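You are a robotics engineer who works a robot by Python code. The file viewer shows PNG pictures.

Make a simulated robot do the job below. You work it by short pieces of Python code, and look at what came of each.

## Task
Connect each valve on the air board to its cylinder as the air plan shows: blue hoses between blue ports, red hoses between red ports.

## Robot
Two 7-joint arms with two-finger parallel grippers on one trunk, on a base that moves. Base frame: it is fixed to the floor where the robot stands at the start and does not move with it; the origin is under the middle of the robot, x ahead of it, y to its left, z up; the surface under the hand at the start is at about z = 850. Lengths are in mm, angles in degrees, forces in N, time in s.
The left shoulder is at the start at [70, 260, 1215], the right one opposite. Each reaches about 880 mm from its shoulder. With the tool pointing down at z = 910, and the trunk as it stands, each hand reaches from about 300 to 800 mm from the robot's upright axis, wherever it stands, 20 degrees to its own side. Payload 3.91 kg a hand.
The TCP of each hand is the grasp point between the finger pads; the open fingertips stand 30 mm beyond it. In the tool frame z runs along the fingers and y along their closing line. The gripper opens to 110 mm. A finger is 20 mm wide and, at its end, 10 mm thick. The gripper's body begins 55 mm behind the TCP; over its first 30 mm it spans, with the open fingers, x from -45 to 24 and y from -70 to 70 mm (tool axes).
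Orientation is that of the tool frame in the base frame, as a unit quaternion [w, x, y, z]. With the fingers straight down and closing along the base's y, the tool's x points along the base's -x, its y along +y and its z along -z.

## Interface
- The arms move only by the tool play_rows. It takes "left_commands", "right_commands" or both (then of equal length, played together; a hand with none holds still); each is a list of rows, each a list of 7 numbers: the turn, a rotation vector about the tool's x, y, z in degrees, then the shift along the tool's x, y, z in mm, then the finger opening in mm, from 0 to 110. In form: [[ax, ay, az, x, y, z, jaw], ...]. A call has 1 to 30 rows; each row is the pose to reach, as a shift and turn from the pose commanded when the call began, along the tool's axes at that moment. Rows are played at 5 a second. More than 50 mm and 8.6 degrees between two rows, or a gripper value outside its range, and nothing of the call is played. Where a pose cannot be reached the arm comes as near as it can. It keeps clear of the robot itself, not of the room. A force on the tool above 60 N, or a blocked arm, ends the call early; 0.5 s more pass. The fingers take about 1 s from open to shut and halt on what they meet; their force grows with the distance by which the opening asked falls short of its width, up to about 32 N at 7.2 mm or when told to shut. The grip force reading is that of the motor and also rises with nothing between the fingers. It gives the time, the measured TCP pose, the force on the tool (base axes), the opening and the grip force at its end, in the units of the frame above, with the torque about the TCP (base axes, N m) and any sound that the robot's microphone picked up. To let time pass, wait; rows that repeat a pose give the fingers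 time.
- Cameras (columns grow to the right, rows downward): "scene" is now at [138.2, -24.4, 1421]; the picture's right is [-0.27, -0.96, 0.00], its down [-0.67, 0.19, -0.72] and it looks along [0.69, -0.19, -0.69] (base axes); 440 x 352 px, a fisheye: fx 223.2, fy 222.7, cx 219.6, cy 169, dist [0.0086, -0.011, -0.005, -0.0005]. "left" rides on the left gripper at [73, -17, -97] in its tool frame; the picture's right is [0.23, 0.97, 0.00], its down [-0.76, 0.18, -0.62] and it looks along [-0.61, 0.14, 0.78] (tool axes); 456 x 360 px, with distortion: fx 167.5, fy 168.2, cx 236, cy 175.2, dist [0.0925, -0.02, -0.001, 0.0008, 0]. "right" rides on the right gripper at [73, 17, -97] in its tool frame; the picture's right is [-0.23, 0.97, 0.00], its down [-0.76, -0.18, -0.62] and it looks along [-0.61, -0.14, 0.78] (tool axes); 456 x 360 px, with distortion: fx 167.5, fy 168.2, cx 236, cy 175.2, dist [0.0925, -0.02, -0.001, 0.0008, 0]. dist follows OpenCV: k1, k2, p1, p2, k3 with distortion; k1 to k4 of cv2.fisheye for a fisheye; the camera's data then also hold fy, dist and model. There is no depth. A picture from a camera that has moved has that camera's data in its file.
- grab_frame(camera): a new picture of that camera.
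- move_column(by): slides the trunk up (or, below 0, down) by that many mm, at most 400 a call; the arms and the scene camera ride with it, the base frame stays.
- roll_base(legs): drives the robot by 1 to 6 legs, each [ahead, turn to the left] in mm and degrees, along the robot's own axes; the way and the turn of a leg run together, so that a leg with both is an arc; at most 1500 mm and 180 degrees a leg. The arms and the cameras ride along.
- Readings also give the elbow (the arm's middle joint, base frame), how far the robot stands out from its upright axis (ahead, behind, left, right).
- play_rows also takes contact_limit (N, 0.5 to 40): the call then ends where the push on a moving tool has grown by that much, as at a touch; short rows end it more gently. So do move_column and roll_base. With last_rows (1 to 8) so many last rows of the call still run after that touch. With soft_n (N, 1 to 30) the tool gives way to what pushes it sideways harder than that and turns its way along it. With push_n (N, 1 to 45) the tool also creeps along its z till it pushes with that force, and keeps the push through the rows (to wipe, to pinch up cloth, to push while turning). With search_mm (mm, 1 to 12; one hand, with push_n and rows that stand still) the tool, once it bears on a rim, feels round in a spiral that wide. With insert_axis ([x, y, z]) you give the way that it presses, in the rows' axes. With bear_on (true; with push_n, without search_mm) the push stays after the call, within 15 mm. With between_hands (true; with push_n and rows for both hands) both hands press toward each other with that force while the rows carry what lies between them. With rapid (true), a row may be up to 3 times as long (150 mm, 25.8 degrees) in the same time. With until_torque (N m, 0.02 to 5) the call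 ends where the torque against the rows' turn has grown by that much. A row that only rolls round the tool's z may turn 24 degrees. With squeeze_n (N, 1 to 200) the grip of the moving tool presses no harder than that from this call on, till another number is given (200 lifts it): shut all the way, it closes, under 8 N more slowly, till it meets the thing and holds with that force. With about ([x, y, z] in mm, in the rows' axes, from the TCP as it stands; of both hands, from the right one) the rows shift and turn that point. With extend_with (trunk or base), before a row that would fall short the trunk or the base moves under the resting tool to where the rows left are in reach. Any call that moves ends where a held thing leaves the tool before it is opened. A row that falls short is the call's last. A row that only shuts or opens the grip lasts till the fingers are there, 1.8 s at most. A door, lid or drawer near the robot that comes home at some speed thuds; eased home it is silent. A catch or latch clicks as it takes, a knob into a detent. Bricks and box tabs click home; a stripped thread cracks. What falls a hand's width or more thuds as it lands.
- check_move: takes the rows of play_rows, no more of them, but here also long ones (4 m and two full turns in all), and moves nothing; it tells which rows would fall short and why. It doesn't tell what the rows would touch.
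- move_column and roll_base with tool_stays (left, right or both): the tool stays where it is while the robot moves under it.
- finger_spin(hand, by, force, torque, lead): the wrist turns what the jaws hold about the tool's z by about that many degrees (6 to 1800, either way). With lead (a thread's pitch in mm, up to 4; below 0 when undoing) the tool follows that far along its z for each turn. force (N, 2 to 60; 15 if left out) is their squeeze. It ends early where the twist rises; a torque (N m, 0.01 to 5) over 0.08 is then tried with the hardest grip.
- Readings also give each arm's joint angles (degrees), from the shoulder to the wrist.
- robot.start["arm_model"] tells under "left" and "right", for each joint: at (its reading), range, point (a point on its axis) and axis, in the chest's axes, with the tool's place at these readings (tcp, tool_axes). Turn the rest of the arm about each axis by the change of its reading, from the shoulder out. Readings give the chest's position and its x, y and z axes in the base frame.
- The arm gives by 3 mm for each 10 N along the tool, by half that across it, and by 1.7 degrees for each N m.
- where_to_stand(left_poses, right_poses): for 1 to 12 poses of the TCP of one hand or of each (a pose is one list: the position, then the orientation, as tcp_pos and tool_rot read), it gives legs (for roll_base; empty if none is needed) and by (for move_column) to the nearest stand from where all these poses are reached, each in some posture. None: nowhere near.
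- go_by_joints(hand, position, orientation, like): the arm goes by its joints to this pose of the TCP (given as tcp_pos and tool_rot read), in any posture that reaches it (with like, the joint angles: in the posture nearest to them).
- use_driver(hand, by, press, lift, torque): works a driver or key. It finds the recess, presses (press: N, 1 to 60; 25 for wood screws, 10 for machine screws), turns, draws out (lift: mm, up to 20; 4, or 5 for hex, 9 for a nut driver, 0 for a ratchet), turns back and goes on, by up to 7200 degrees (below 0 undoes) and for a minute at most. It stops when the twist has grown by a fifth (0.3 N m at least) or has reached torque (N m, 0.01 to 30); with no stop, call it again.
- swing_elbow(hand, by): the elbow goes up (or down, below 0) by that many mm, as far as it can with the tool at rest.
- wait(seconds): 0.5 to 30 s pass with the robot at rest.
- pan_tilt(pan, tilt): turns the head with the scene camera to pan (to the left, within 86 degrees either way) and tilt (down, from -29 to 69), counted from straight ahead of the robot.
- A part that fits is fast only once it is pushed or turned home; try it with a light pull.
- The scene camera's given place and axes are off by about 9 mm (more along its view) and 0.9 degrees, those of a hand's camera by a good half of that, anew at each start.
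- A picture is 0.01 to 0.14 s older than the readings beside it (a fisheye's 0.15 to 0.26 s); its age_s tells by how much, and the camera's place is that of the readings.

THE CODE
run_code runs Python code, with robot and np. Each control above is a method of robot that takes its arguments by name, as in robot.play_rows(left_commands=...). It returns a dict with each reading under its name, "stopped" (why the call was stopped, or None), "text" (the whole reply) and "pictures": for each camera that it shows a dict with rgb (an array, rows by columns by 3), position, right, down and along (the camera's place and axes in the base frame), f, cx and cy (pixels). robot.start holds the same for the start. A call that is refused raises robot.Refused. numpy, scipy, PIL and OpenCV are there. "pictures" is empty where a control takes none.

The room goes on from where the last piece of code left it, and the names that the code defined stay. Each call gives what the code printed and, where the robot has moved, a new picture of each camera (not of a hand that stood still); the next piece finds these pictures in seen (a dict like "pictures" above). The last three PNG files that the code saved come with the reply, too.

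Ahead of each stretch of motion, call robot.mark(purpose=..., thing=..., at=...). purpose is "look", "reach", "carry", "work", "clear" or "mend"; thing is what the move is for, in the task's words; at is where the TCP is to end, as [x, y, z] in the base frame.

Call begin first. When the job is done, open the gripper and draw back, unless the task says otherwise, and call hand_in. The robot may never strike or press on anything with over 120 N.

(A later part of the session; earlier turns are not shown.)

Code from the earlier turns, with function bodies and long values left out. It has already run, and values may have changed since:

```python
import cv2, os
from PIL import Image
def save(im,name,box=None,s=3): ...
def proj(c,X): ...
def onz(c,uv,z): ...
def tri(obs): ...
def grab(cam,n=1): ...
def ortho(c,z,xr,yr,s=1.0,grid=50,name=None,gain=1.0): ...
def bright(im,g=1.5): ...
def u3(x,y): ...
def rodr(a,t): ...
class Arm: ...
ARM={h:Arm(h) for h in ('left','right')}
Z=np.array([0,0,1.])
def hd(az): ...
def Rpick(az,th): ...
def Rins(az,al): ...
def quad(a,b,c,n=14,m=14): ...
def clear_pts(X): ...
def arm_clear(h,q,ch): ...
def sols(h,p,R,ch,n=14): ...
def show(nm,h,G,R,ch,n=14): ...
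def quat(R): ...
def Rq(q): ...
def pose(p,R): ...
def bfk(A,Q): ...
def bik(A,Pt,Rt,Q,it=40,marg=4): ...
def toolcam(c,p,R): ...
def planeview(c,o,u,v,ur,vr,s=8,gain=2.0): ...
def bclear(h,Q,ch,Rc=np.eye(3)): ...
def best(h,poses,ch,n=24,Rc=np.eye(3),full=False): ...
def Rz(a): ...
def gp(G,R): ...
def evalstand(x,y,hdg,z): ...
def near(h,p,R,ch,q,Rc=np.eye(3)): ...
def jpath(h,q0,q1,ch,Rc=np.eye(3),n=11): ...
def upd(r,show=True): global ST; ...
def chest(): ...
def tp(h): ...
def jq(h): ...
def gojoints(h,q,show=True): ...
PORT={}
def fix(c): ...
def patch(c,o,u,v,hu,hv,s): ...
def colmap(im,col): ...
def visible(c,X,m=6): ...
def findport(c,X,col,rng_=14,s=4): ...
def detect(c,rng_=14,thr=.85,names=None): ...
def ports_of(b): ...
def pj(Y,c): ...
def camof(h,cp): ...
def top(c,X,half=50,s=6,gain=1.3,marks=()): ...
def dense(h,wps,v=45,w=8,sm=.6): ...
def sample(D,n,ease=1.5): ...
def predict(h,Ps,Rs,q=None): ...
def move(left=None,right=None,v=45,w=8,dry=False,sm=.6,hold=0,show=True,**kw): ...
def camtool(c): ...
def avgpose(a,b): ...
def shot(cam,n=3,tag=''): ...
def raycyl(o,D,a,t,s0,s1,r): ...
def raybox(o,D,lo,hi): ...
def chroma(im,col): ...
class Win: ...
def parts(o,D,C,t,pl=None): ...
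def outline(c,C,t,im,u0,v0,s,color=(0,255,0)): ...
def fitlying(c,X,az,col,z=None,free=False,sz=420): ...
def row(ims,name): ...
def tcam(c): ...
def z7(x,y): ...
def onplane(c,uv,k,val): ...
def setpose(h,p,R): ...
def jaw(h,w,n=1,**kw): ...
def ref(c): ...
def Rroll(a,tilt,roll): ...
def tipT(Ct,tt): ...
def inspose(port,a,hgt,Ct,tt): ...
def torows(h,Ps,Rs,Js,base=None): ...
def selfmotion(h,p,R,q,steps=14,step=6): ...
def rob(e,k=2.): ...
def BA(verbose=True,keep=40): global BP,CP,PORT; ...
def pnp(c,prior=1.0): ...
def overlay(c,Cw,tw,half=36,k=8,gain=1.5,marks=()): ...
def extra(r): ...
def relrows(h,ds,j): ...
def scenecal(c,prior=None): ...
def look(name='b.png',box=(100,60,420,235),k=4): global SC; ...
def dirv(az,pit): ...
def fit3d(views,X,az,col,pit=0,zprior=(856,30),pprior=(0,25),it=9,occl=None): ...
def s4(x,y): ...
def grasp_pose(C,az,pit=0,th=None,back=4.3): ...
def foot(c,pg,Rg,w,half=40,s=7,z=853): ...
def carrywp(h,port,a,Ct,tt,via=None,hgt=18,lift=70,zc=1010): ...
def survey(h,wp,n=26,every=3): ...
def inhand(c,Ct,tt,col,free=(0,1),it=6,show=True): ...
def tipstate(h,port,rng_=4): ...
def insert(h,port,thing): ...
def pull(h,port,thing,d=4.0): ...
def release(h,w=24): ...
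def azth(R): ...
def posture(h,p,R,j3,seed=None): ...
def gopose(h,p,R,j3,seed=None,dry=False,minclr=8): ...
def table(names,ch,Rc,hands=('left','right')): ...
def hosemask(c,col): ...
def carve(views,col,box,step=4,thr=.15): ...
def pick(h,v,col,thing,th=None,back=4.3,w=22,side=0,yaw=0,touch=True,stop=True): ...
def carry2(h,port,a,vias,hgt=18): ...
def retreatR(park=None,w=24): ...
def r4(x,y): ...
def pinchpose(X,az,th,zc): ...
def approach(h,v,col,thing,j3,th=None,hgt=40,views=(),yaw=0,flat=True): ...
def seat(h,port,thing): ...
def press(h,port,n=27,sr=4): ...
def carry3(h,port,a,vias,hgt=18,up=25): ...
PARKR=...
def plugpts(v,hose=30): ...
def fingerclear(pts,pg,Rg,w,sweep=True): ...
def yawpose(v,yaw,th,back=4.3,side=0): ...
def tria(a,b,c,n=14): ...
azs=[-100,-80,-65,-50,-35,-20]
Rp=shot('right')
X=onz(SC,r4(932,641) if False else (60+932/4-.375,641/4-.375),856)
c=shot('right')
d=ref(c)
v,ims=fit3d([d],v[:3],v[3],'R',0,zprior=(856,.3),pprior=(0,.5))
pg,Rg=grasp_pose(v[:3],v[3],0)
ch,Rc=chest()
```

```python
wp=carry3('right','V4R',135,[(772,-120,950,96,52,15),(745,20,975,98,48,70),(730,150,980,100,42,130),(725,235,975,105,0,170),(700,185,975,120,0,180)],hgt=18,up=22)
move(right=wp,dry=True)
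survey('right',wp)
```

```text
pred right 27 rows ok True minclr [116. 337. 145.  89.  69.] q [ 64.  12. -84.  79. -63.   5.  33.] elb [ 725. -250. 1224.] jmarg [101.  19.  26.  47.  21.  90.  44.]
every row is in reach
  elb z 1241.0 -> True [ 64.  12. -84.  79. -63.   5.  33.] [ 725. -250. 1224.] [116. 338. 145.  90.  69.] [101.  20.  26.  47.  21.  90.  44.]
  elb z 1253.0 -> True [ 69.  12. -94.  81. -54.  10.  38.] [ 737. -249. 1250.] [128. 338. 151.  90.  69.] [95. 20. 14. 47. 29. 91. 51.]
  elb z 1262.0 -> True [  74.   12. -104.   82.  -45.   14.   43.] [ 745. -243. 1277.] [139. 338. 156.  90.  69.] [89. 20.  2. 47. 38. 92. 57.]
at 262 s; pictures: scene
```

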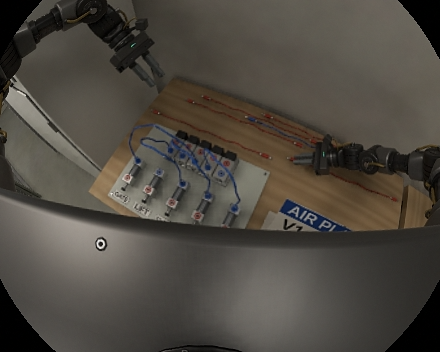

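```python
robot.mark(purpose='carry',thing='red hose to V4',at=list(wp[-1][0]))
r=move(right=wp)
e,im,c=tipstate('right','V4R',6);row([im],'a.png');look('b.png',(60,0,440,260),4)
```

```text
right [666.5  88.8 971.6] err [-0.6 -0.1 -1.4] [-0.2 -0.4 -0.1] q [ 63.  12. -84.  79. -64.   4.  33.] elb [ 721. -248. 1222.] clr [120. 451. 179. 203. 122.] F [-0.3, 0.2, -0.5] w 10.9 32.3
t 268.1 stopped None chest z 1389.7 {"right joints allow a turn about the tool's z of": [150.0, -240.0]}
tip-port [-0.1 -2.  16. ] tilt [0.01, -0.0] marks ['V2R', 'V3R', 'V4R', 'V5B', 'V5R']
at 268 s; pictures: scene, right, a.png, b.png
```

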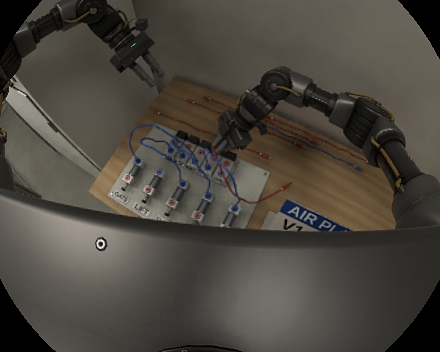

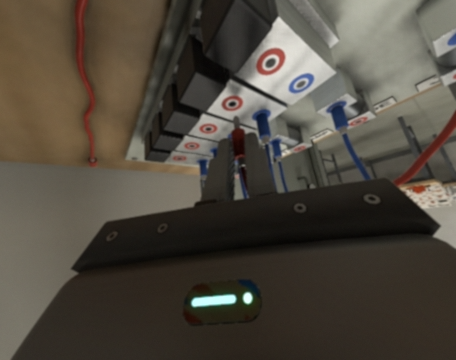

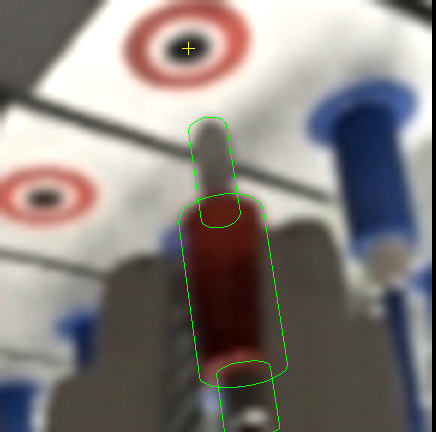

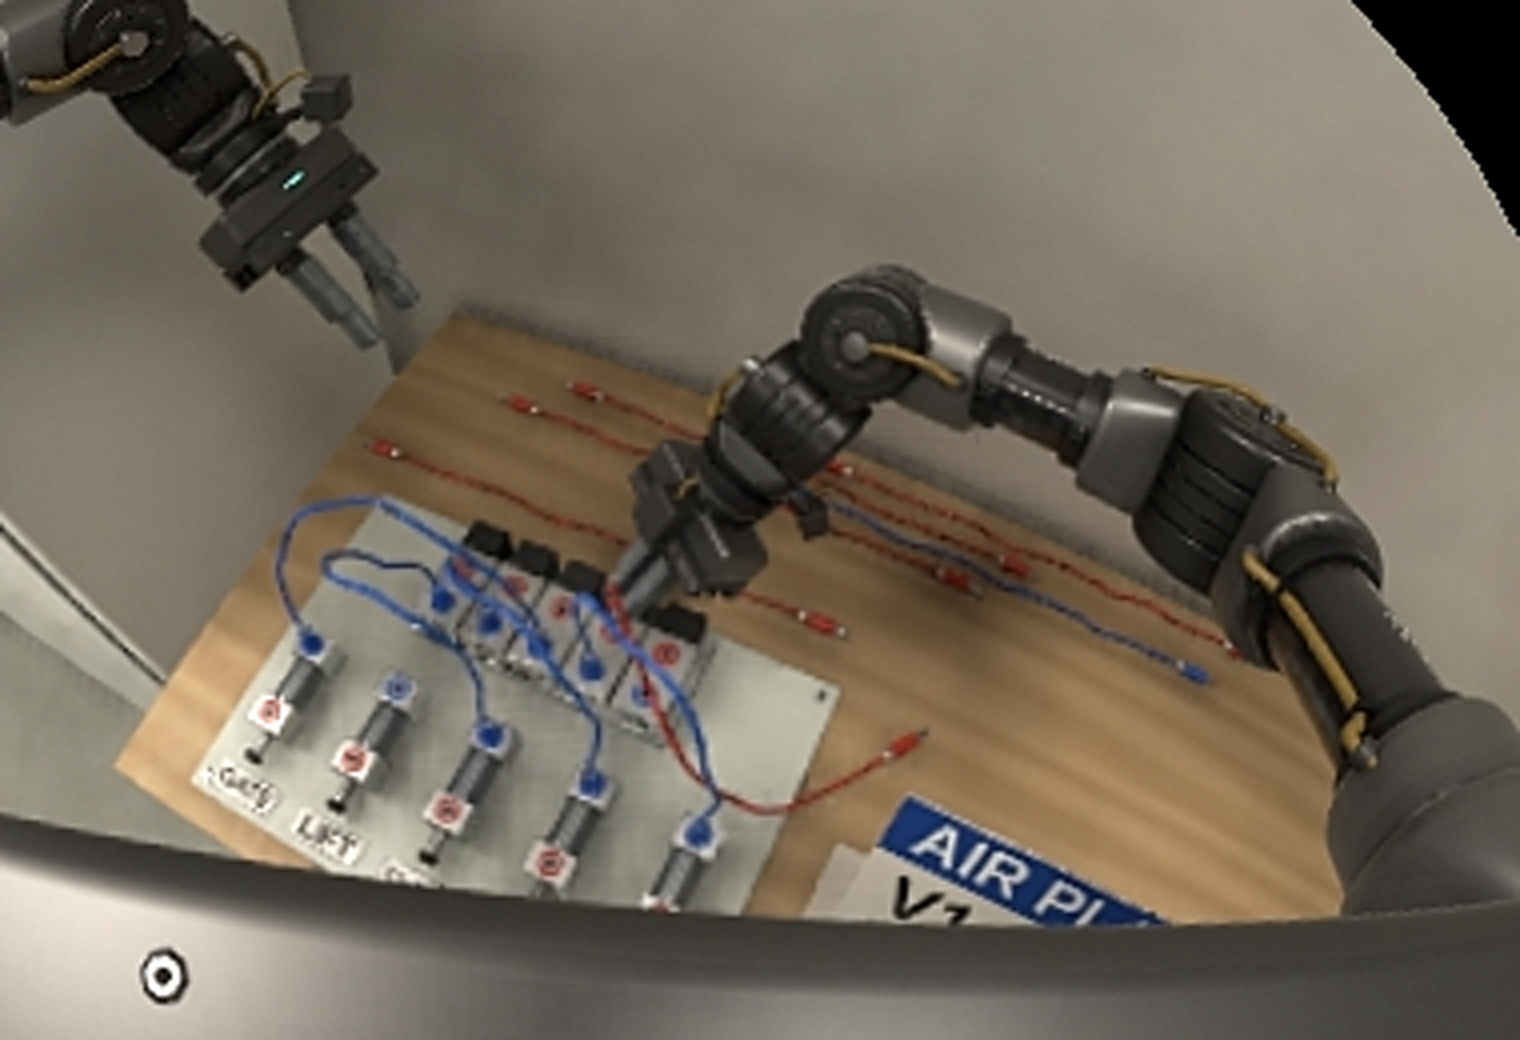

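```python
ok=seat('right','V4R','red hose')
```

```text
tip-port [ 0. -2. 16.] tilt [0.01, -0.0] marks ['V2R', 'V3R', 'V4R', 'V5B', 'V5R']
tip-port [-0.9  1.3  4.5] tilt [0.01, -0.0] marks ['V3R', 'V4R', 'V5B', 'V5R']
{'left_mean force': [0.11, -0.13, 0.04], 'right_mean force': [-0.06, -1.48, 8.32], 'the right tool went since the first touch': [1.0, -0.7, -7.6], 'heard': 'snap'} | stopped in row 3 (right hand): it sank and bears again, or is held from two sides; the commanded pose is now the measured one 275.1 [-1.4, -0.3, 3.3] 10.9
tip-port [ -1.    1.2 -14.4] tilt [-0.04, 0.04] marks ['V5B', 'V5R']
pull [-2.65, -0.55, -8.19] [-2.9, -0.2, -7.9] None None
tip-port [ -1.    1.2 -14.4] tilt [-0.04, 0.03] marks ['V5B', 'V5R']
holds
at 276 s; pictures: scene, right, a.png
```

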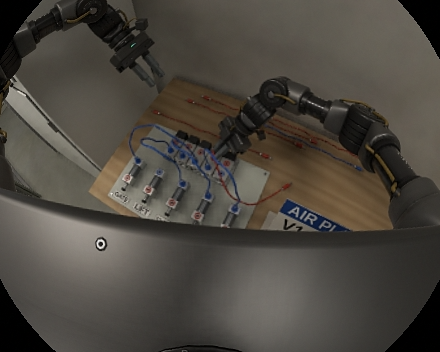

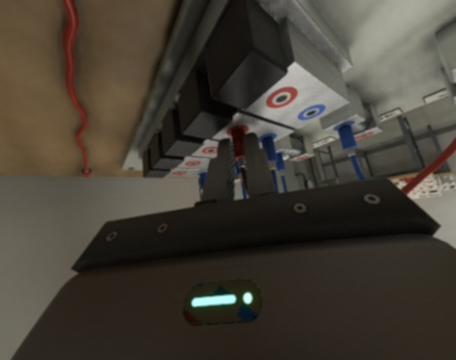

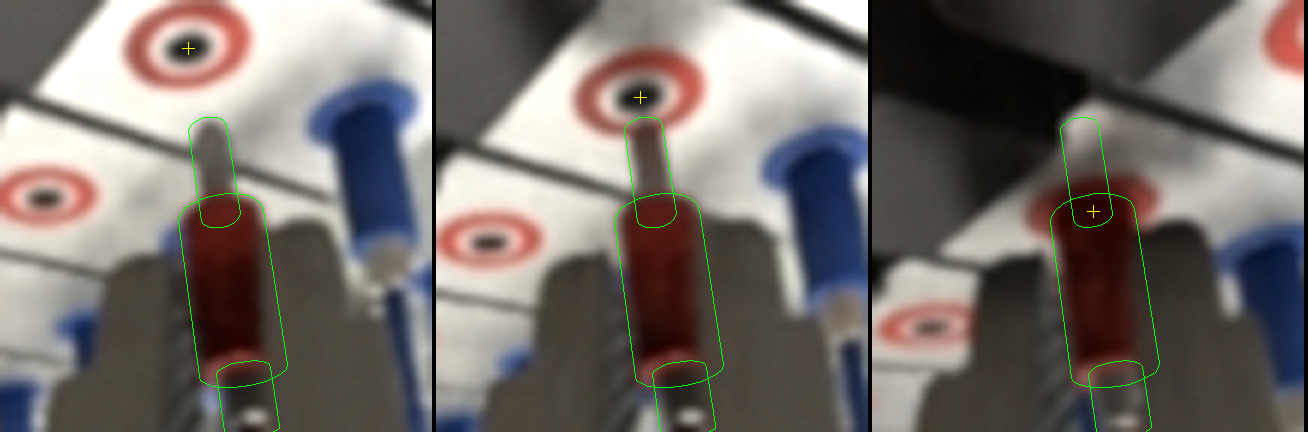

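```python
robot.mark(purpose='clear',thing='red hose in V4',at=list(PARKR[0]))
release('right')
wp=retreatR();print([(w[0].round()) for w in wp],azth(PARKR[1]))
move(right=wp,dry=True)
```

```text
open 23.7 [0.1, -0.4, -0.6]
[array([689.,  72., 968.]), array([ 737.,   49., 1006.]), array([ 765.,  -70., 1075.]), array([ 770., -290., 1120.])] (np.float64(85.0), np.float64(32.99999999999999))
pred right 21 rows ok True minclr [115. 459. 177. 178.  53.] q [  81.   77.  -89.  120.  -54.    8. -114.] elb [ 610. -617. 1373.] jmarg [89. 35. 58. 24. 19. 99. 58.]
every row is in reach
at 277 s; pictures: scene, right
```

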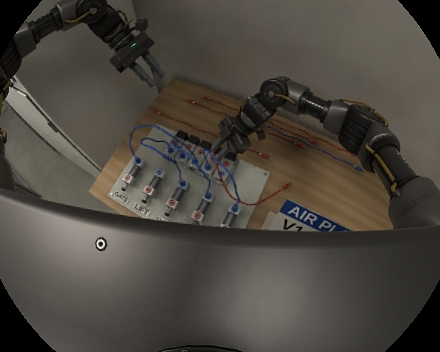

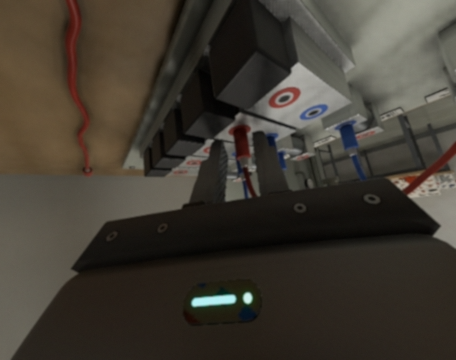

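```python
r=move(right=wp)
look('b.png',(60,0,440,260),4);Rp=shot('right');Lp=shot('left')
save(bright(Rp['rgb'],1.4),'a.png',None,3);save(bright(Lp['rgb'],1.4),'c.png',None,3)
```

```text
right [ 768.1 -290.2 1123.1] err [-1.9 -0.2  3.1] [-0.2 -0.1  0.1] q [  80.   77.  -87.  120.  -55.    8. -113.] elb [ 605. -616. 1374.] clr [189. 831. 306. 362.  87.] F [0.1, -0.1, 0.1] w 25.0 0.1
t 281.6 stopped None chest z 1390.2 {"right joints allow a turn about the tool's z of": [280.0, -60.0]}
at 282 s; pictures: scene, right, b.png, a.png, c.png
```

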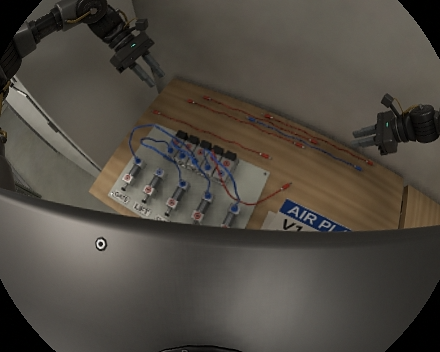

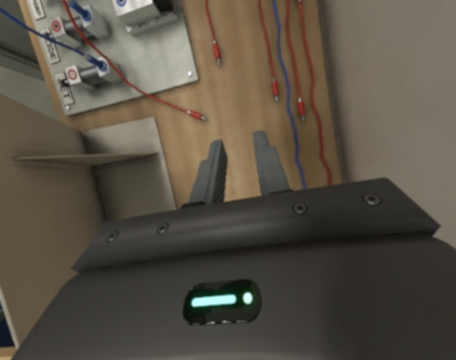

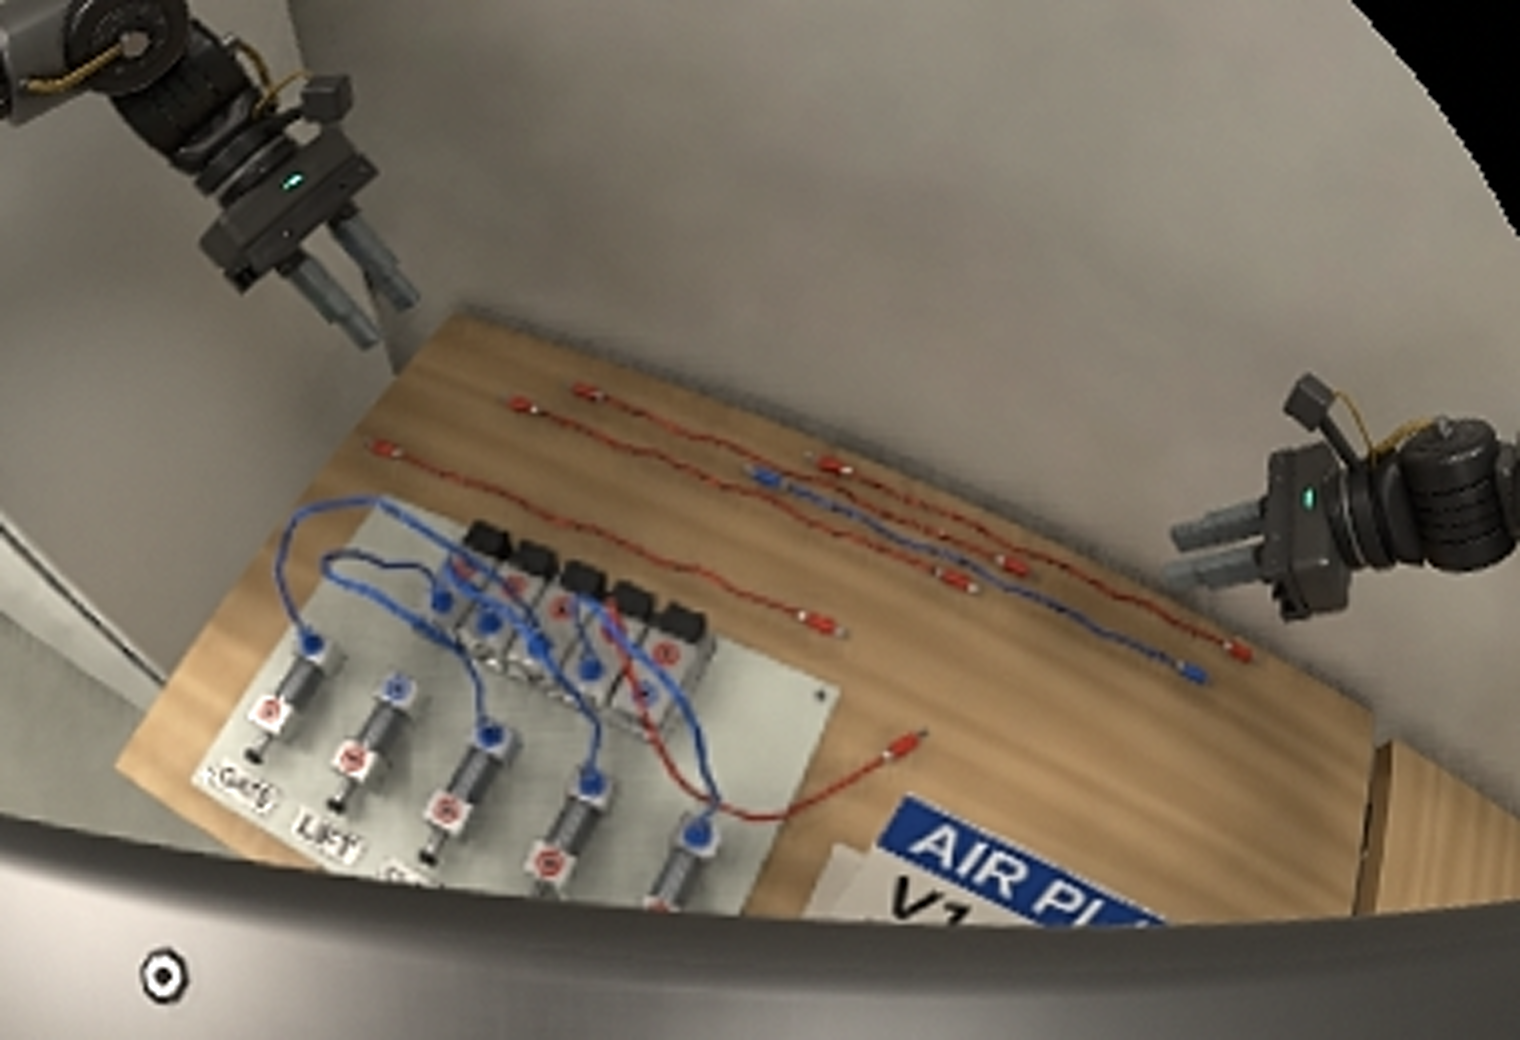

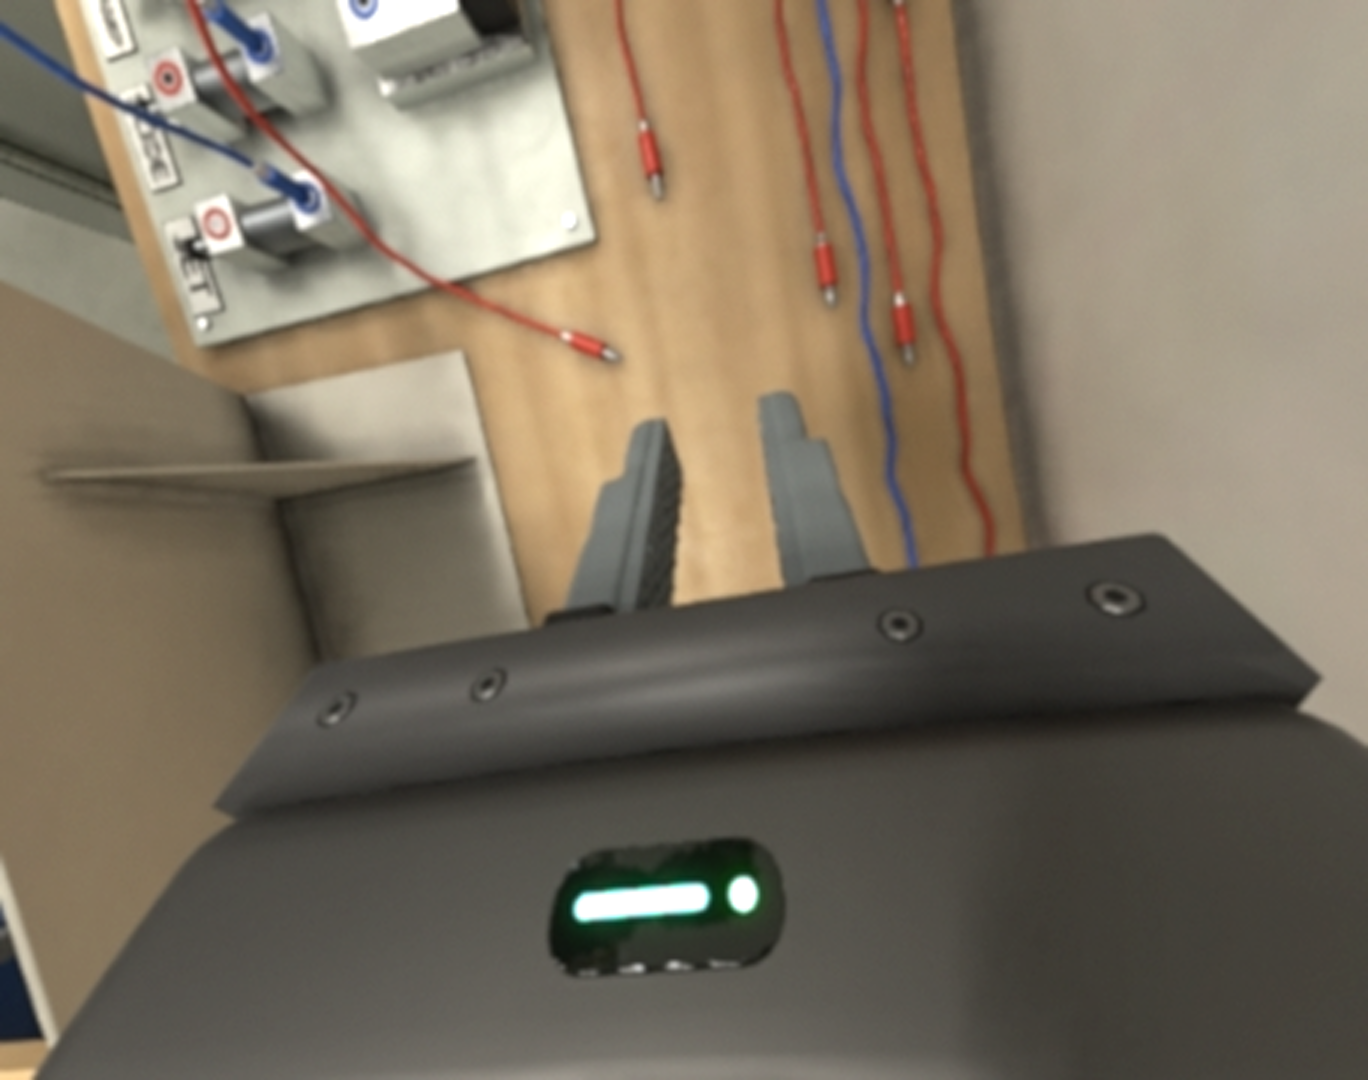

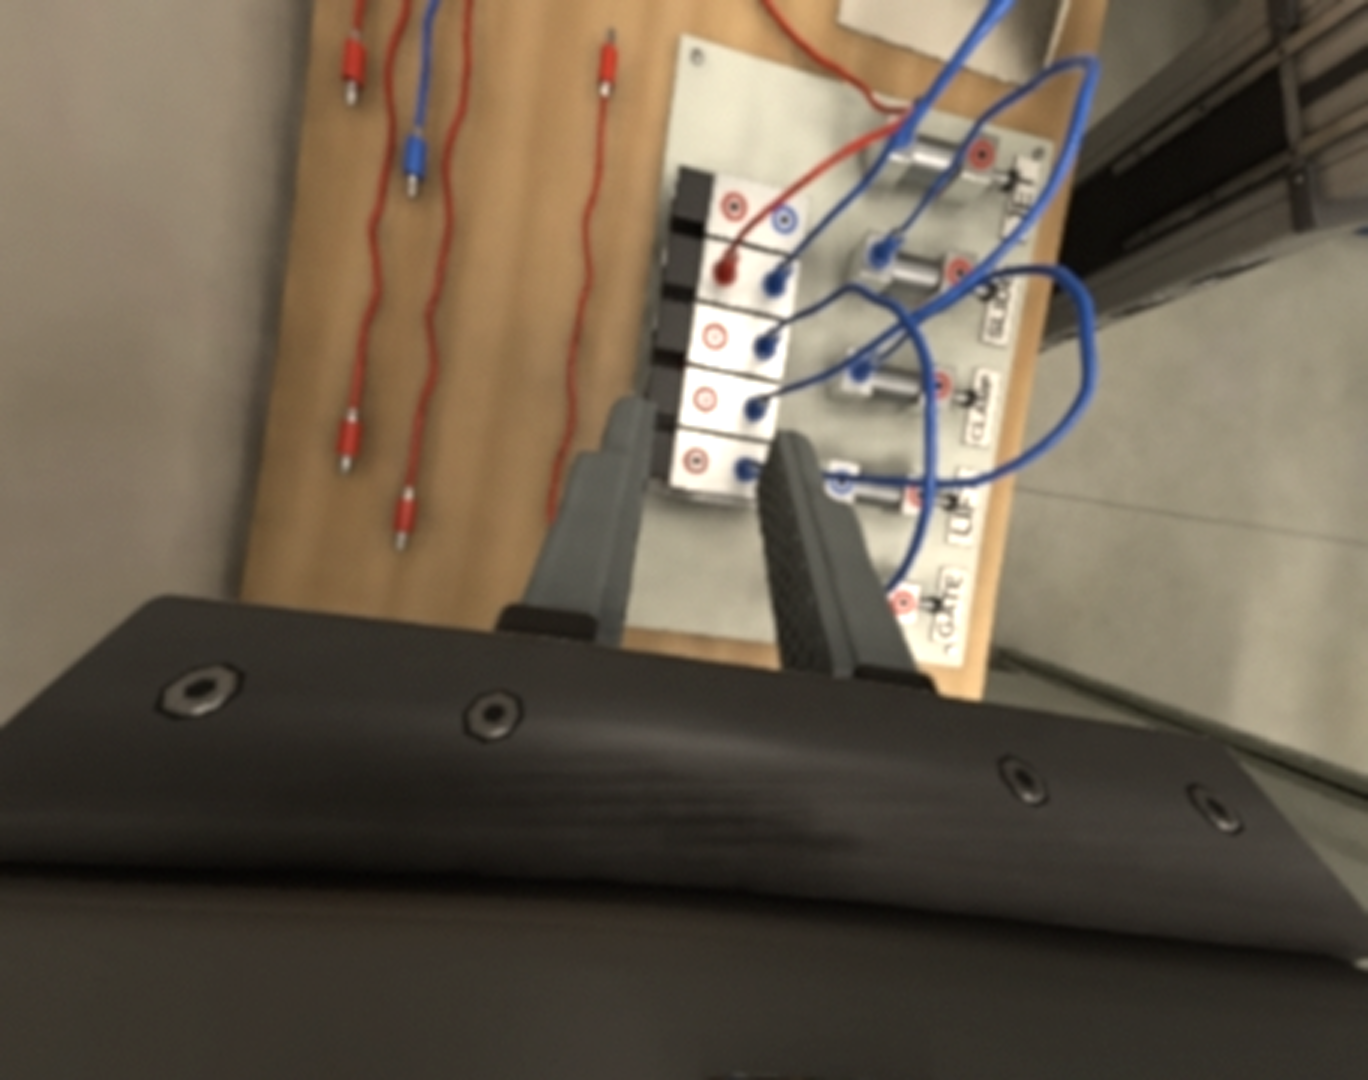

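```python
from scipy.optimize import least_squares
from scipy.interpolate import BSpline
from scipy.spatial import cKDTree
detect(Rp,6);dR=ref(Rp);detect(Lp,6);dL=ref(Lp)
px4=lambda a:np.array(a,float)/4+[60-.375,-.375]
px3=lambda a:np.array(a,float)/3-1/3
X,er=tri([(SC,px4((905,743))),(fix(dR),px3((588,345)))]);print(X,er)
v,ims=fit3d([SC,dR],X,-40,'R',0,zprior=(856,3),pprior=(0,8));row(ims,'a.png');vT=v.copy()
def polyd(P,L):
    a=L[:-1];d=L[1:]-a;t=np.clip(((P[:,None]-a)*d).sum(2)/((d*d).sum(1)+1e-9),0,1);return np.linalg.norm(P[:,None]-a-t[...,None]*d,axis=2).min(1)
NK=9;kn=np.r_[[0]*3,np.linspace(0,1,NK-2),[1]*3];BM=BSpline.design_matrix(np.linspace(0,1,70),kn,3).toarray()
def projs(c,P): return np.array([proj(c,x) for x in P])
def trace(A,ta,B,tb,obs,init=None,Lh=430):
    """A,B hose ends, ta,tb directions in which the hose leaves them; obs: (camera, pixel polyline)"""
    if init is None:
        u=np.linspace(0,1,NK)[2:-2,None];init=A+(B-A)*u+np.sin(u*np.pi)*[0,0,170]
    def cur(x): return BM@np.vstack([A,A+ta*24,x.reshape(-1,3),B+tb*24,B])
    def res(x):
        C=cur(x);s=np.linalg.norm(np.diff(C,axis=0),axis=1);r=[[(s.sum()-Lh)*.15],(s-s.mean())*.15,np.diff(C,2,axis=0).ravel()*.35]
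        for c,L in obs: r.append(polyd(L,np.atleast_2d(proj(c,C))))
        return np.concatenate(r)
    s=least_squares(res,np.ravel(init),loss='soft_l1',f_scale=1.5,max_nfev=150);C=cur(s.x)
    print('len %.0f'%np.linalg.norm(np.diff(C,axis=0),axis=1).sum(),'top',C[C[:,2].argmax()].round(),'err',[polyd(L,proj(c,C)).mean().round(1) for c,L in obs]);return C
pt=lambda k:PORT[k]+[0,0,33]
fL=fix(dL);fR=fix(dR);HO={}
HO['b3']=trace(pt('GATEB'),Z,pt('V3B'),Z,[(SC,px4([(290,610),(278,570),(285,530),(300,513),(340,502),(378,498),(410,512),(460,548),(510,595)])),(fL,px3([(790,322),(830,297),(855,287),(900,315),(925,360),(931,430),(928,510),(910,560),(888,588)]))])
HO['b1']=trace(pt('V1B'),Z,pt('CLAMPB'),Z,[(SC,px4([(435,578),(415,563),(385,562),(360,553),(335,555),(325,570),(340,583),(380,603),(430,628),(465,658),(480,690)])),(fL,px3([(830,478),(900,483),(960,483),(1030,460),(1075,415),(1090,360),(1085,300),(1060,270),(1010,272),(960,295),(900,340)]))])
HO['b2']=trace(pt('V2B'),Z,pt('SLIDEB'),Z,[(SC,px4([(470,597),(447,578),(448,565),(510,615),(545,655),(580,700),(597,735)])),(fL,px3([(780,392),(830,368),(890,335),(960,295),(1020,230),(1070,150),(1093,65),(1070,62),(1020,92),(970,140),(930,200)]))])
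HO['b4']=trace(pt('V4B'),Z,pt('JETB'),Z,[(SC,px4([(580,630),(577,600),(600,610),(640,650),(680,700),(705,760),(717,800)])),(fL,px3([(790,258),(830,215),(870,175),(900,130),(940,75),(1005,0),(990,10),(920,105)])),(fR,px3([(240,155),(150,115),(70,75),(0,30)]))])
t=dirv(vT[3],vT[4])
HO['r4']=trace(pt('V4R'),Z,vT[:3]-20*t,-t,[(SC,px4([(610,603),(625,660),(645,720),(675,780),(720,812),(760,820),(810,803),(860,772)])),(fL,px3([(735,245),(780,195),(840,150),(900,120),(915,108),(885,108),(865,88),(810,52),(765,0)])),(fR,px3([(540,325),(450,288),(385,250),(330,190),(270,135),(225,75),(195,0)]))],init=[(640,80,1010),(600,20,1030),(580,-30,980),(580,-70,900),(620,-110,860)])
print(HO['r4'][::6].round())
def plan3(extra=(),name='c.png'):
    im=np.full((760,1500,3),255,np.uint8)
    T=lambda P:np.c_[(480-P[:,1])*1.1,(980-P[:,0])*1.1].astype(np.int32);S=lambda P:np.c_[850+(P[:,0]-350)*1.1,(1400-P[:,2])*1.1].astype(np.int32)
    for k,X in PORT.items():
        for F in (T,S): cv2.circle(im,tuple(int(a) for a in F(X[None])[0]),6,(0,0,255) if k[-1]=='B' else (255,0,0),1)
    for k,C in HO.items():
        for F in (T,S): cv2.polylines(im,[F(C)],False,(0,0,255) if k[0]=='b' else (255,0,0),2)
    for C in extra:
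        for F in (T,S): cv2.polylines(im,[F(np.array(C))],False,(0,150,0),1)
    Image.fromarray(im).save(name)
plan3()
```

```text
[ 671.9 -161.4  862.8] [array([0.1, 0.1]), array([ 0. , -0.2])]
plug [ 670.6 -160.6  858.8  -37.     3.3] sd [0.2 0.2 0.5 0.8 2.4] fit [0.042, 0.069]
len 445 top [ 592.  240. 1102.] err [np.float64(0.4), np.float64(0.6)]
len 440 top [ 529.  217. 1104.] err [np.float64(0.5), np.float64(0.3)]
len 443 top [ 553.  132. 1111.] err [np.float64(0.4), np.float64(0.4)]
len 430 top [ 561.   41. 1103.] err [np.float64(0.5), np.float64(0.4), np.float64(0.4)]
len 429 top [610.  73. 989.] err [np.float64(0.3), np.float64(0.3), np.float64(0.3)]
[[ 653.  103.  935.]
 [ 644.   98.  970.]
 [ 616.   78.  988.]
 [ 575.   43.  981.]
 [ 545.   10.  957.]
 [ 539.  -12.  929.]
 [ 545.  -32.  905.]
 [ 551.  -56.  887.]
 [ 565.  -79.  872.]
 [ 589.  -98.  859.]
 [ 615. -117.  854.]
 [ 640. -137.  856.]]
at 282 s; pictures: a.png, c.png
```

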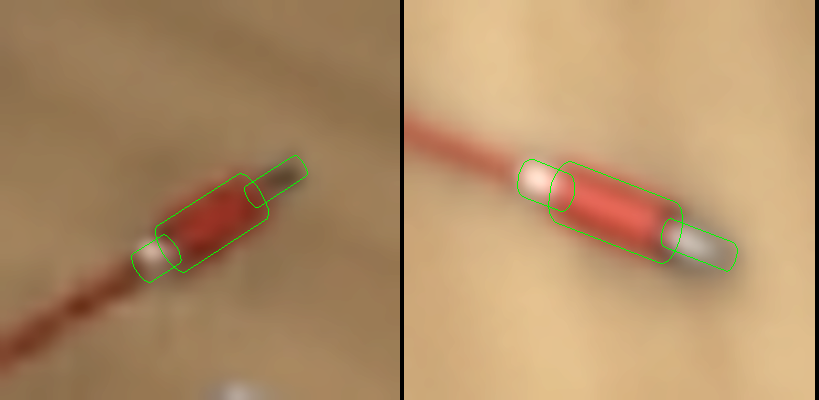

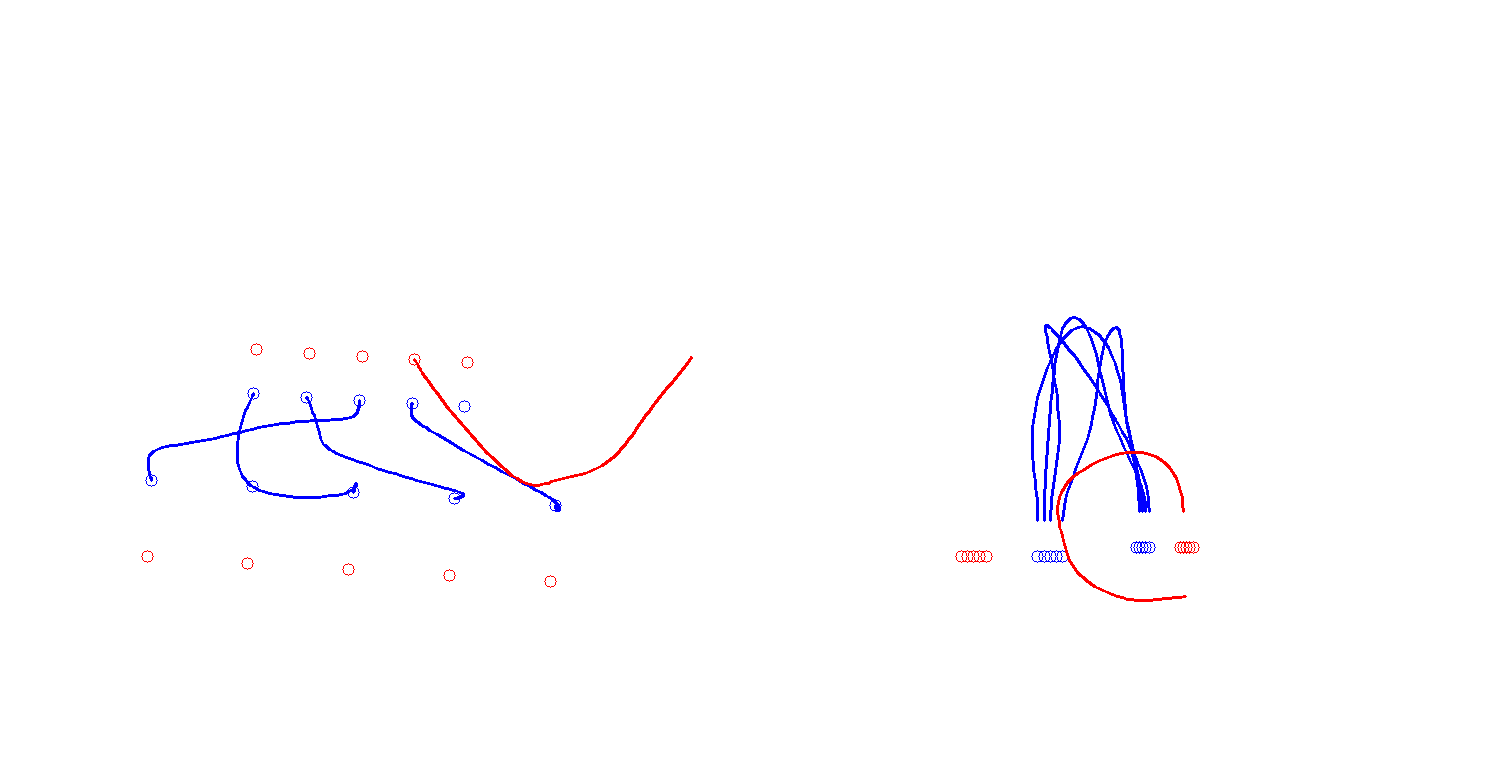

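```python
def armpts(h,Q,ch,Rc):
    t,R,ps,ax=bfk(ARM[h],Q);pts=[];rad=[]
    for a,b,r0,r1 in ((ps[:,1],ps[:,3],60,65),(ps[:,3],ps[:,4],60,42),(ps[:,4],ps[:,5],42,45),(ps[:,5],t-R[:,:,2]*100,42,36)):
        for u in np.linspace(0,1,8): pts.append(a+(b-a)*u);rad.append(r0+(r1-r0)*u)
    for y in (-52,-26,0,26,52):
        for x in (-27,6): pts.append(t+R@np.array([x,y,-72]));rad.append(19)
    pts.append(t+R@np.array([80,-17 if h=='left' else 17,-105]));rad.append(20)
    pts.append(t+R@np.array([55,-10 if h=='left' else 10,-115]));rad.append(15)
    for z in (-40,-20,0): pts.append(t+R@np.array([0,0,z]));rad.append(20-z*.2)
    return np.stack(pts,1)@Rc.T+ch,np.array(rad)
def hclear(h,Q,ch=None,Rc=None,keys=None):
    if ch is None: ch,Rc=chest()
    W,rad=armpts(h,np.atleast_2d(Q),ch,Rc);o={}
    for k in keys or HO: o[k]=(cKDTree(HO[k]).query(W.reshape(-1,3))[0].reshape(len(W),-1)-rad-3).min(1)
    return o
def besth(h,p,R,ch,Rc,keys,n=60):
    Q,c,e,sc=best(h,[(p,R)],ch,n,Rc,True)
    if not len(Q): return None
    hc=np.array(list(hclear(h,Q,ch,Rc,keys).values())).T
    i=np.argmax(np.minimum(sc,12)*3+np.minimum(hc.min(1),25));return sc[i],hc[i],Q[i],c[i]
def stand(hd_,z): return np.array([241.7,-83.5,z]),Rz(hd_)
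blues=['b1','b2','b3','b4']
for hd_,z in ((17.9,1390),(8,1390),(8,1330)):
    print('heading',hd_,z)
    for th in (53,45,38,30):
        s=''
        for yaw in (0,-15,-25,-35,-50):
            pg,Rg=yawpose(vT,yaw,th);b=besth('left',pg,Rg,*stand(hd_,z),blues)
            s+='      .     |' if b is None else '%4.0f %4.0f    |'%(b[0],b[1].min())
        print(th,s)
```

```text
heading 17.9 1390
53   -8  -34    |  -9  -27    |  -8  -17    |  -8  -19    |  -8  -10    |
45    3  -26    |   3  -29    |   3  -21    |   3  -12    |   3    7    |
38   11  -23    |  11  -17    |  11   -9    |  11    1    |  11   16    |
30    4   16    |   7   15    |   9   16    |  10   18    |   9   25    |
heading 8 1390
53  -10  -28    | -13  -12    |  -8  -13    |  -8  -22    |  -8    6    |
45    3  -11    |   3  -16    |   3   -9    |   3    1    |   3   24    |
38   10   15    |  11    9    |  11   14    |  11   21    |  12   32    |
30   14   26    |  16   29    |  19   28    |  19   27    |  19   37    |
heading 8 1330
53   -8  -35    |  -8  -31    |  -8  -27    |  -8  -17    |  -8   13    |
45    3    2    |   3   -3    |   3    0    |   3    9    |   3   25    |
38   11   20    |  10   20    |  10   22    |  11   25    |  12   32    |
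30   15   25    |  16   37    |  19   36    |  19   38    |  15   62    |
at 282 s; pictures: none, as the robot has not moved
```

```python
ex=hd(-3.6);ey=hd(86.4);P=[]
for n in ('GATE','LIFT','CLAMP','SLIDE','JET'):
    for s in np.arange(-14,86,5):
        for y in (-14,-7,0,7,14):
            for z in (0,-12,-24): P.append(PORT[n+'R']+ex*s+ey*y+[0,0,z-3])
    for s in np.arange(-50,-14,5): P.append(PORT[n+'R']+ex*s+[0,0,-15])
for i in range(1,6):
    for s in np.arange(-18,92,6):
        for y in np.arange(-24,25,8): P.append(PORT[f'V{i}B']+ex*s+ey*y+[0,0,-3])
BOARD=np.array(P)
def solid(done):
    pl=[PORT[k]+[dx,dy,z] for k in done for z in range(0,36,5) for dx,dy in ((3.5,0),(-3.5,0),(0,3.5),(0,-3.5))];return np.vstack([BOARD,pl])
DONE=['V1B','V2B','V3B','V4B','CLAMPB','SLIDEB','GATEB','JETB','V4R']
SOL=cKDTree(solid(DONE))
def sclear(h,Q,ch,Rc):
    W,rad=armpts(h,np.atleast_2d(Q),ch,Rc);W=W[:,:-3];rad=rad[:-3]
    return np.minimum((SOL.query(W.reshape(-1,3))[0].reshape(len(W),-1)-rad-3).min(1),(W[:,:,2]-rad-858).min(1))
def besth(h,p,R,ch,Rc,keys,n=60):
    Q,c,e,sc=best(h,[(p,R)],ch,n,Rc,True)
    if not len(Q): return None
    A=ARM[h];m=np.minimum(Q-A.rg[:,0],A.rg[:,1]-Q).min(1);so=sclear(h,Q,ch,Rc)
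    sc=np.minimum(np.minimum(c[:,[0,1,2,4]].min(1)/2,m),30)
    hc=np.array(list(hclear(h,Q,ch,Rc,keys).values())).T
    i=np.argmax(np.minimum(np.minimum(sc,so),12)*3+np.minimum(hc.min(1),25)+.01*sc);return sc[i],hc[i],Q[i],c[i],so[i]
def nomhold(th):
    s,c_=np.sin(np.radians(th)),np.cos(np.radians(th));G=np.array([-10+6.5*s,0,30.5-6.5*c_]);t=np.array([c_,0,s]);return G+5*t,t
fm=lambda b:'      .      |' if b is None else '%4.0f%4.0f%4.0f |'%(b[0],b[1].min(),b[4])
for hd_,z in ((17.9,1390),(17.9,1430),(8,1390)):
    print('heading',hd_,z,'  a=-100,-90,-80,-65,-50,-35')
    for th in (53,45,38,30):
        print(th,''.join(fm(besth('left',*inspose('JETR',a,-14,*nomhold(th)),*stand(hd_,z),blues)) for a in (-100,-90,-80,-65,-50,-35)))
print('pick, yaw 0,-15,-25,-35')
for hd_,z in ((17.9,1390),(17.9,1350),(12,1390),(8,1390)):
    print('heading',hd_,z)
    for th in (53,45,40,35,30):
        print(th,''.join(fm(besth('left',*yawpose(vT,yaw,th),*stand(hd_,z),blues)) for yaw in (0,-15,-25,-35)))
```

```text
heading 17.9 1390   a=-100,-90,-80,-65,-50,-35
53   13   2  41 |  22   7  40 |  19  17  44 |  16  31  55 |   4  45  72 |  -1  62  73 |
45   13 -16  27 |  24   4  28 |  21  18  34 |  18  33  51 |  11  52  61 |   9  67  64 |
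38   30  -7  14 |  28   3  17 |  24  17  27 |  21  36  47 |  19  57  47 |  19  68  47 |
30   30 -11  -5 |  30   3   0 |  28  17  20 |  26  40  24 |  23  63  24 |  24  69  24 |
heading 17.9 1430   a=-100,-90,-80,-65,-50,-35
53   17   3  41 |  28   7  40 |  26  17  44 |  24  31  55 |  21  46  72 |  19  62  73 |
45   16 -12  27 |  30   4  28 |  29  18  34 |  26  33  51 |  24  52  61 |  24  67  64 |
38   30  -8  14 |  30   3  16 |  30  17  27 |  29  36  47 |  27  57  47 |  27  68  47 |
30   30 -11  -6 |  30   3   0 |  30  17  20 |  30  40  24 |  30  63  24 |  30  69  24 |
heading 8 1390   a=-100,-90,-80,-65,-50,-35
53   14  -8  41 |  16   1  40 |  14  17  44 |   7  31  55 |  -1  45  72 |  -3  62  73 |
45   15 -22  27 |  19   4  28 |  17  18  34 |  14  33  51 |  10  52  61 |   9  67  64 |
38   26  -8  14 |  17   3  17 |  20  17  28 |  18  36  47 |  17  57  47 |  18  68  47 |
30   30 -11  -6 |  27   3   0 |  24  17  21 |  22  40  24 |  21  63  24 |  22  69  24 |
pick, yaw 0,-15,-25,-35
heading 17.9 1390
53   18 -35  22 |  27 -31  23 |  25 -16  23 |  10 -23  23 |
45   21 -26  36 |  24 -32  36 |  23 -22  36 |  13 -16  36 |
40   19 -21  43 |  11 -24  43 |  10 -10  43 |  11  -2  43 |
35    4   4  49 |   9  -5  49 |  12  -4  50 |  10   9  49 |
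30    4  17  55 |   6  17  55 |   9  14  55 |   9  21  55 |
heading 17.9 1350
53   20 -35  20 |  28 -26  23 |  25 -14  23 |  13 -23  23 |
45   21 -25  36 |  25 -28  36 |  21 -17  36 |  14 -13  36 |
40   15 -21  43 |  10 -16  43 |  12 -12  43 |  12   1  43 |
35    4   7  49 |   9   0  49 |  12   1  49 |  12   9  49 |
30    4  17  55 |   8  15  55 |   8  20  55 |  10  20  55 |
heading 12 1390
53   13 -40  17 |  30 -30  23 |  20 -14  23 |  11 -30  23 |
45   21 -26  36 |  29 -30  36 |  24 -17  36 |  15 -10  36 |
40    7   1  43 |  12  -7  43 |  12  -1  43 |  13   9  43 |
35   10  10  49 |  12  12  49 |  12  18  49 |  13  25  49 |
30   10  20  55 |  13  22  55 |  13  28  55 |  16  26  55 |
heading 8 1390
53   20 -39  18 |  30 -30  23 |  16 -14  23 |  14 -31  23 |
45   21 -28  36 |  30 -30  36 |  13 -15  36 |  16  -5  36 |
40   12   1  43 |  11   0  43 |  13   3  43 |  12  15  43 |
35   12  20  49 |  12  22  49 |  11  26  49 |  13  31  49 |
30   14  24  55 |  17  27  55 |  19  28  55 |  22  25  55 |
at 282 s; pictures: none, as the robot has not moved
```

```python
def rowq(h,poses,st,keys=blues): return ''.join(fm(besth(h,p,R,*st,keys,n=40)) for p,R in poses)
cand={'R2L':([878,310,856,88,0],'left',(0,-15,-25)),'R2R':([830,-130,856,-75,0],'left',(0,15,25)),'R3L':([920,255,856,88,0],'left',(-15,-25,-35)),'R3R':([850,-90,856,-75,0],'left',(0,15,25))}
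for nm,(vv,h,yaws) in cand.items():
    print(nm,yaws)
    for st in ((17.9,1390),(8,1390),(8,1340),(3,1390)):
        print('  ',st,' || '.join(rowq(h,[yawpose(np.array(vv,float),y,th) for y in yaws],stand(*st)) for th in (53,37)))
```

```text
R2L (0, -15, -25)
   (17.9, 1390)       .      |      .      |      .      | ||       .      |      .      |      .      |
   (8, 1390)       .      |  12  14  21 |  24  26  21 | ||       .      |  15  32  44 |  22  42  44 |
   (8, 1340)       .      |  17  -8  21 |  18  28  21 | ||    6  33  44 |  15  45  44 |  21  65  44 |
   (3, 1390)       .      |  17  32  21 |  26  27  21 | ||    6  54  44 |  15  57  44 |  22  38  44 |
R2R (0, 15, 25)
   (17.9, 1390)       .      |   7  -5  21 |   7   1  21 | ||       .      |      .      |   4  20  44 |
   (8, 1390)   20  27  21 |  14  35  21 |  17  27  21 | ||   15  48  44 |  20  36  44 |  19  47  44 |
   (8, 1340)   12  40  21 |  17  31  21 |  14  35  21 | ||   20  30  44 |  23  26  44 |  22  33  44 |
   (3, 1390)   29  28  21 |  24  29  21 |  19  35  21 | ||   25  45  44 |  28  30  44 |  28  26  44 |
R3L (-15, -25, -35)
   (17.9, 1390)       .      |      .      |      .      | ||       .      |      .      |      .      |
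   (8, 1390)       .      |      .      |  12  20  21 | ||       .      |  -1  31  44 |   6  49  44 |
   (8, 1340)       .      |   3  12  21 |  12  30  21 | ||   -8  30  44 |  -1  41  44 |   6  67  44 |
   (3, 1390)       .      |   3  28  21 |  12  35  21 | ||   -8  48  44 |  -1  61  44 |   6  40  44 |
R3R (0, 15, 25)
   (17.9, 1390)       .      |  10 -10  21 |  10  -0  21 | ||       .      |      .      |   6  27  44 |
   (8, 1390)   20  27  21 |  16  25  21 |  15  26  21 | ||   17  56  44 |  23  26  44 |  24  29  44 |
   (8, 1340)   22  23  21 |  25  14  21 |  11  33  21 | ||   21  33  44 |  26  27  44 |  25  40  44 |
   (3, 1390)   24  34  21 |  24  27  21 |  26  18  21 | ||   21  39  44 |  30  41  44 |  30  34  44 |
at 282 s; pictures: none, as the robot has not moved
```

```python
for st in ((8,1390),(5,1390)):
    print(st)
    for port in ('JETR','SLIDER','CLAMPR','LIFTR','GATER'):
        print('%7s'%port,' || '.join(rowq('left',[inspose(port,a,-14,*nomhold(th)) for a in (-80,-65,-50,-35)],stand(*st)) for th in (53,38)))
    for port in ('V2R','V1R','V5R','V3R'):
        print('%7s'%port,' || '.join(rowq('left',[inspose(port,a,-14,*nomhold(th)) for a in (-100,-120,-140,-160)],stand(*st)) for th in (53,45)))
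    print('pick',' || '.join(rowq('left',[yawpose(vT,y,th) for y in (0,-10,-20)],stand(*st)) for th in (42,38)))
```

```text
(8, 1390)
   JETR   14  17  44 |   7  31  55 |  -1  45  72 |  -3  62  73 | ||   20  17  28 |  17  36  47 |  16  57  47 |  18  68  47 |
 SLIDER   13  22  44 |  10  38  55 |   8  51  72 |   7  65  73 | ||   22  21  27 |  18  41  47 |  15  61  47 |  14  68  47 |
 CLAMPR   17  44  67 |  14  58  72 |  10  62  72 |   8  65  73 | ||   27  56  33 |  23  61  47 |  19  65  47 |  16  68  47 |
  LIFTR   26  29  44 |  22  47  55 |  18  63  72 |  14  78  73 | ||   30  23  28 |  30  47  47 |  26  67  47 |  23  87  47 |
  GATER   22  47  73 |  30  58  83 |  28  62  83 |  24  65  84 | ||   15  56  47 |  30  61  47 |  30  65  47 |  30  68  47 |
    V2R   24  -1  38 |  30  13  47 |  23  33  61 |  16  36  72 | ||   24  -5  33 |  27  18  45 |  19  35  61 |      .      |
    V1R   19  21  66 |  28  29  73 |  21  33  73 |  13  36  73 | ||   19  25  66 |  28  31  68 |  12  35  65 |      .      |
    V5R   30 -19  29 |  30   4  38 |  29  26  43 |  19  47  51 | ||   27 -10  18 |  29  12  29 |  27  36  39 |  14  49  49 |
    V3R   29  -0  37 |  30  18  39 |  20  33  54 |  15  36  72 | ||   29  -3  24 |  30  15  29 |  23  35  50 |   7  38  61 |
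pick    5   4  40 |  13 -21  40 |  11  -7  40 | ||   11  13  45 |  10  10  45 |  15   6  45 |
(5, 1390)
   JETR   13  17  44 |   6  31  55 |  -1  45  72 |  -4  62  73 | ||   19  17  27 |  17  36  47 |  16  57  47 |  17  68  47 |
 SLIDER   12  22  44 |   9  38  55 |   7  51  72 |   7  65  73 | ||   20  21  27 |  17  41  47 |  15  61  47 |  14  68  47 |
 CLAMPR   16  44  67 |  13  58  72 |  10  62  72 |   8  65  73 | ||   27  56  33 |  22  61  47 |  19  65  47 |  16  68  47 |
  LIFTR   25  29  44 |  21  47  55 |  17  62  72 |  13  78  73 | ||   30  23  27 |  30  47  47 |  26  67  47 |  23  87  47 |
  GATER   22  47  73 |  30  58  83 |  28  62  83 |  23  65  84 | ||   15  56  47 |  30  61  47 |  30  65  47 |  30  68  47 |
    V2R   19  -1  38 |  15  13  47 |  20  33  61 |  17  36  72 | ||   22  -5  33 |  30  18  45 |  21  35  61 |   7  38  61 |
    V1R   17  21  66 |  28  29  73 |  21  33  73 |  11  36  73 | ||   19  25  66 |  28  31  68 |  17  35  65 |      .      |
    V5R   30 -19  29 |  30   4  38 |  30  26  43 |  23  47  51 | ||   28 -10  18 |  30  12  29 |  28  36  40 |  18  49  49 |
    V3R   27  -0  37 |  25  18  39 |  27  33  54 |  19  36  72 | ||   27  -3  24 |  21  15  29 |  25  35  50 |  12  38  61 |
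pick    7   7  40 |  11  -8  40 |  12  -4  40 | ||   15  14  45 |   8  18  46 |   9  17  45 |
at 282 s; pictures: none, as the robot has not moved
```

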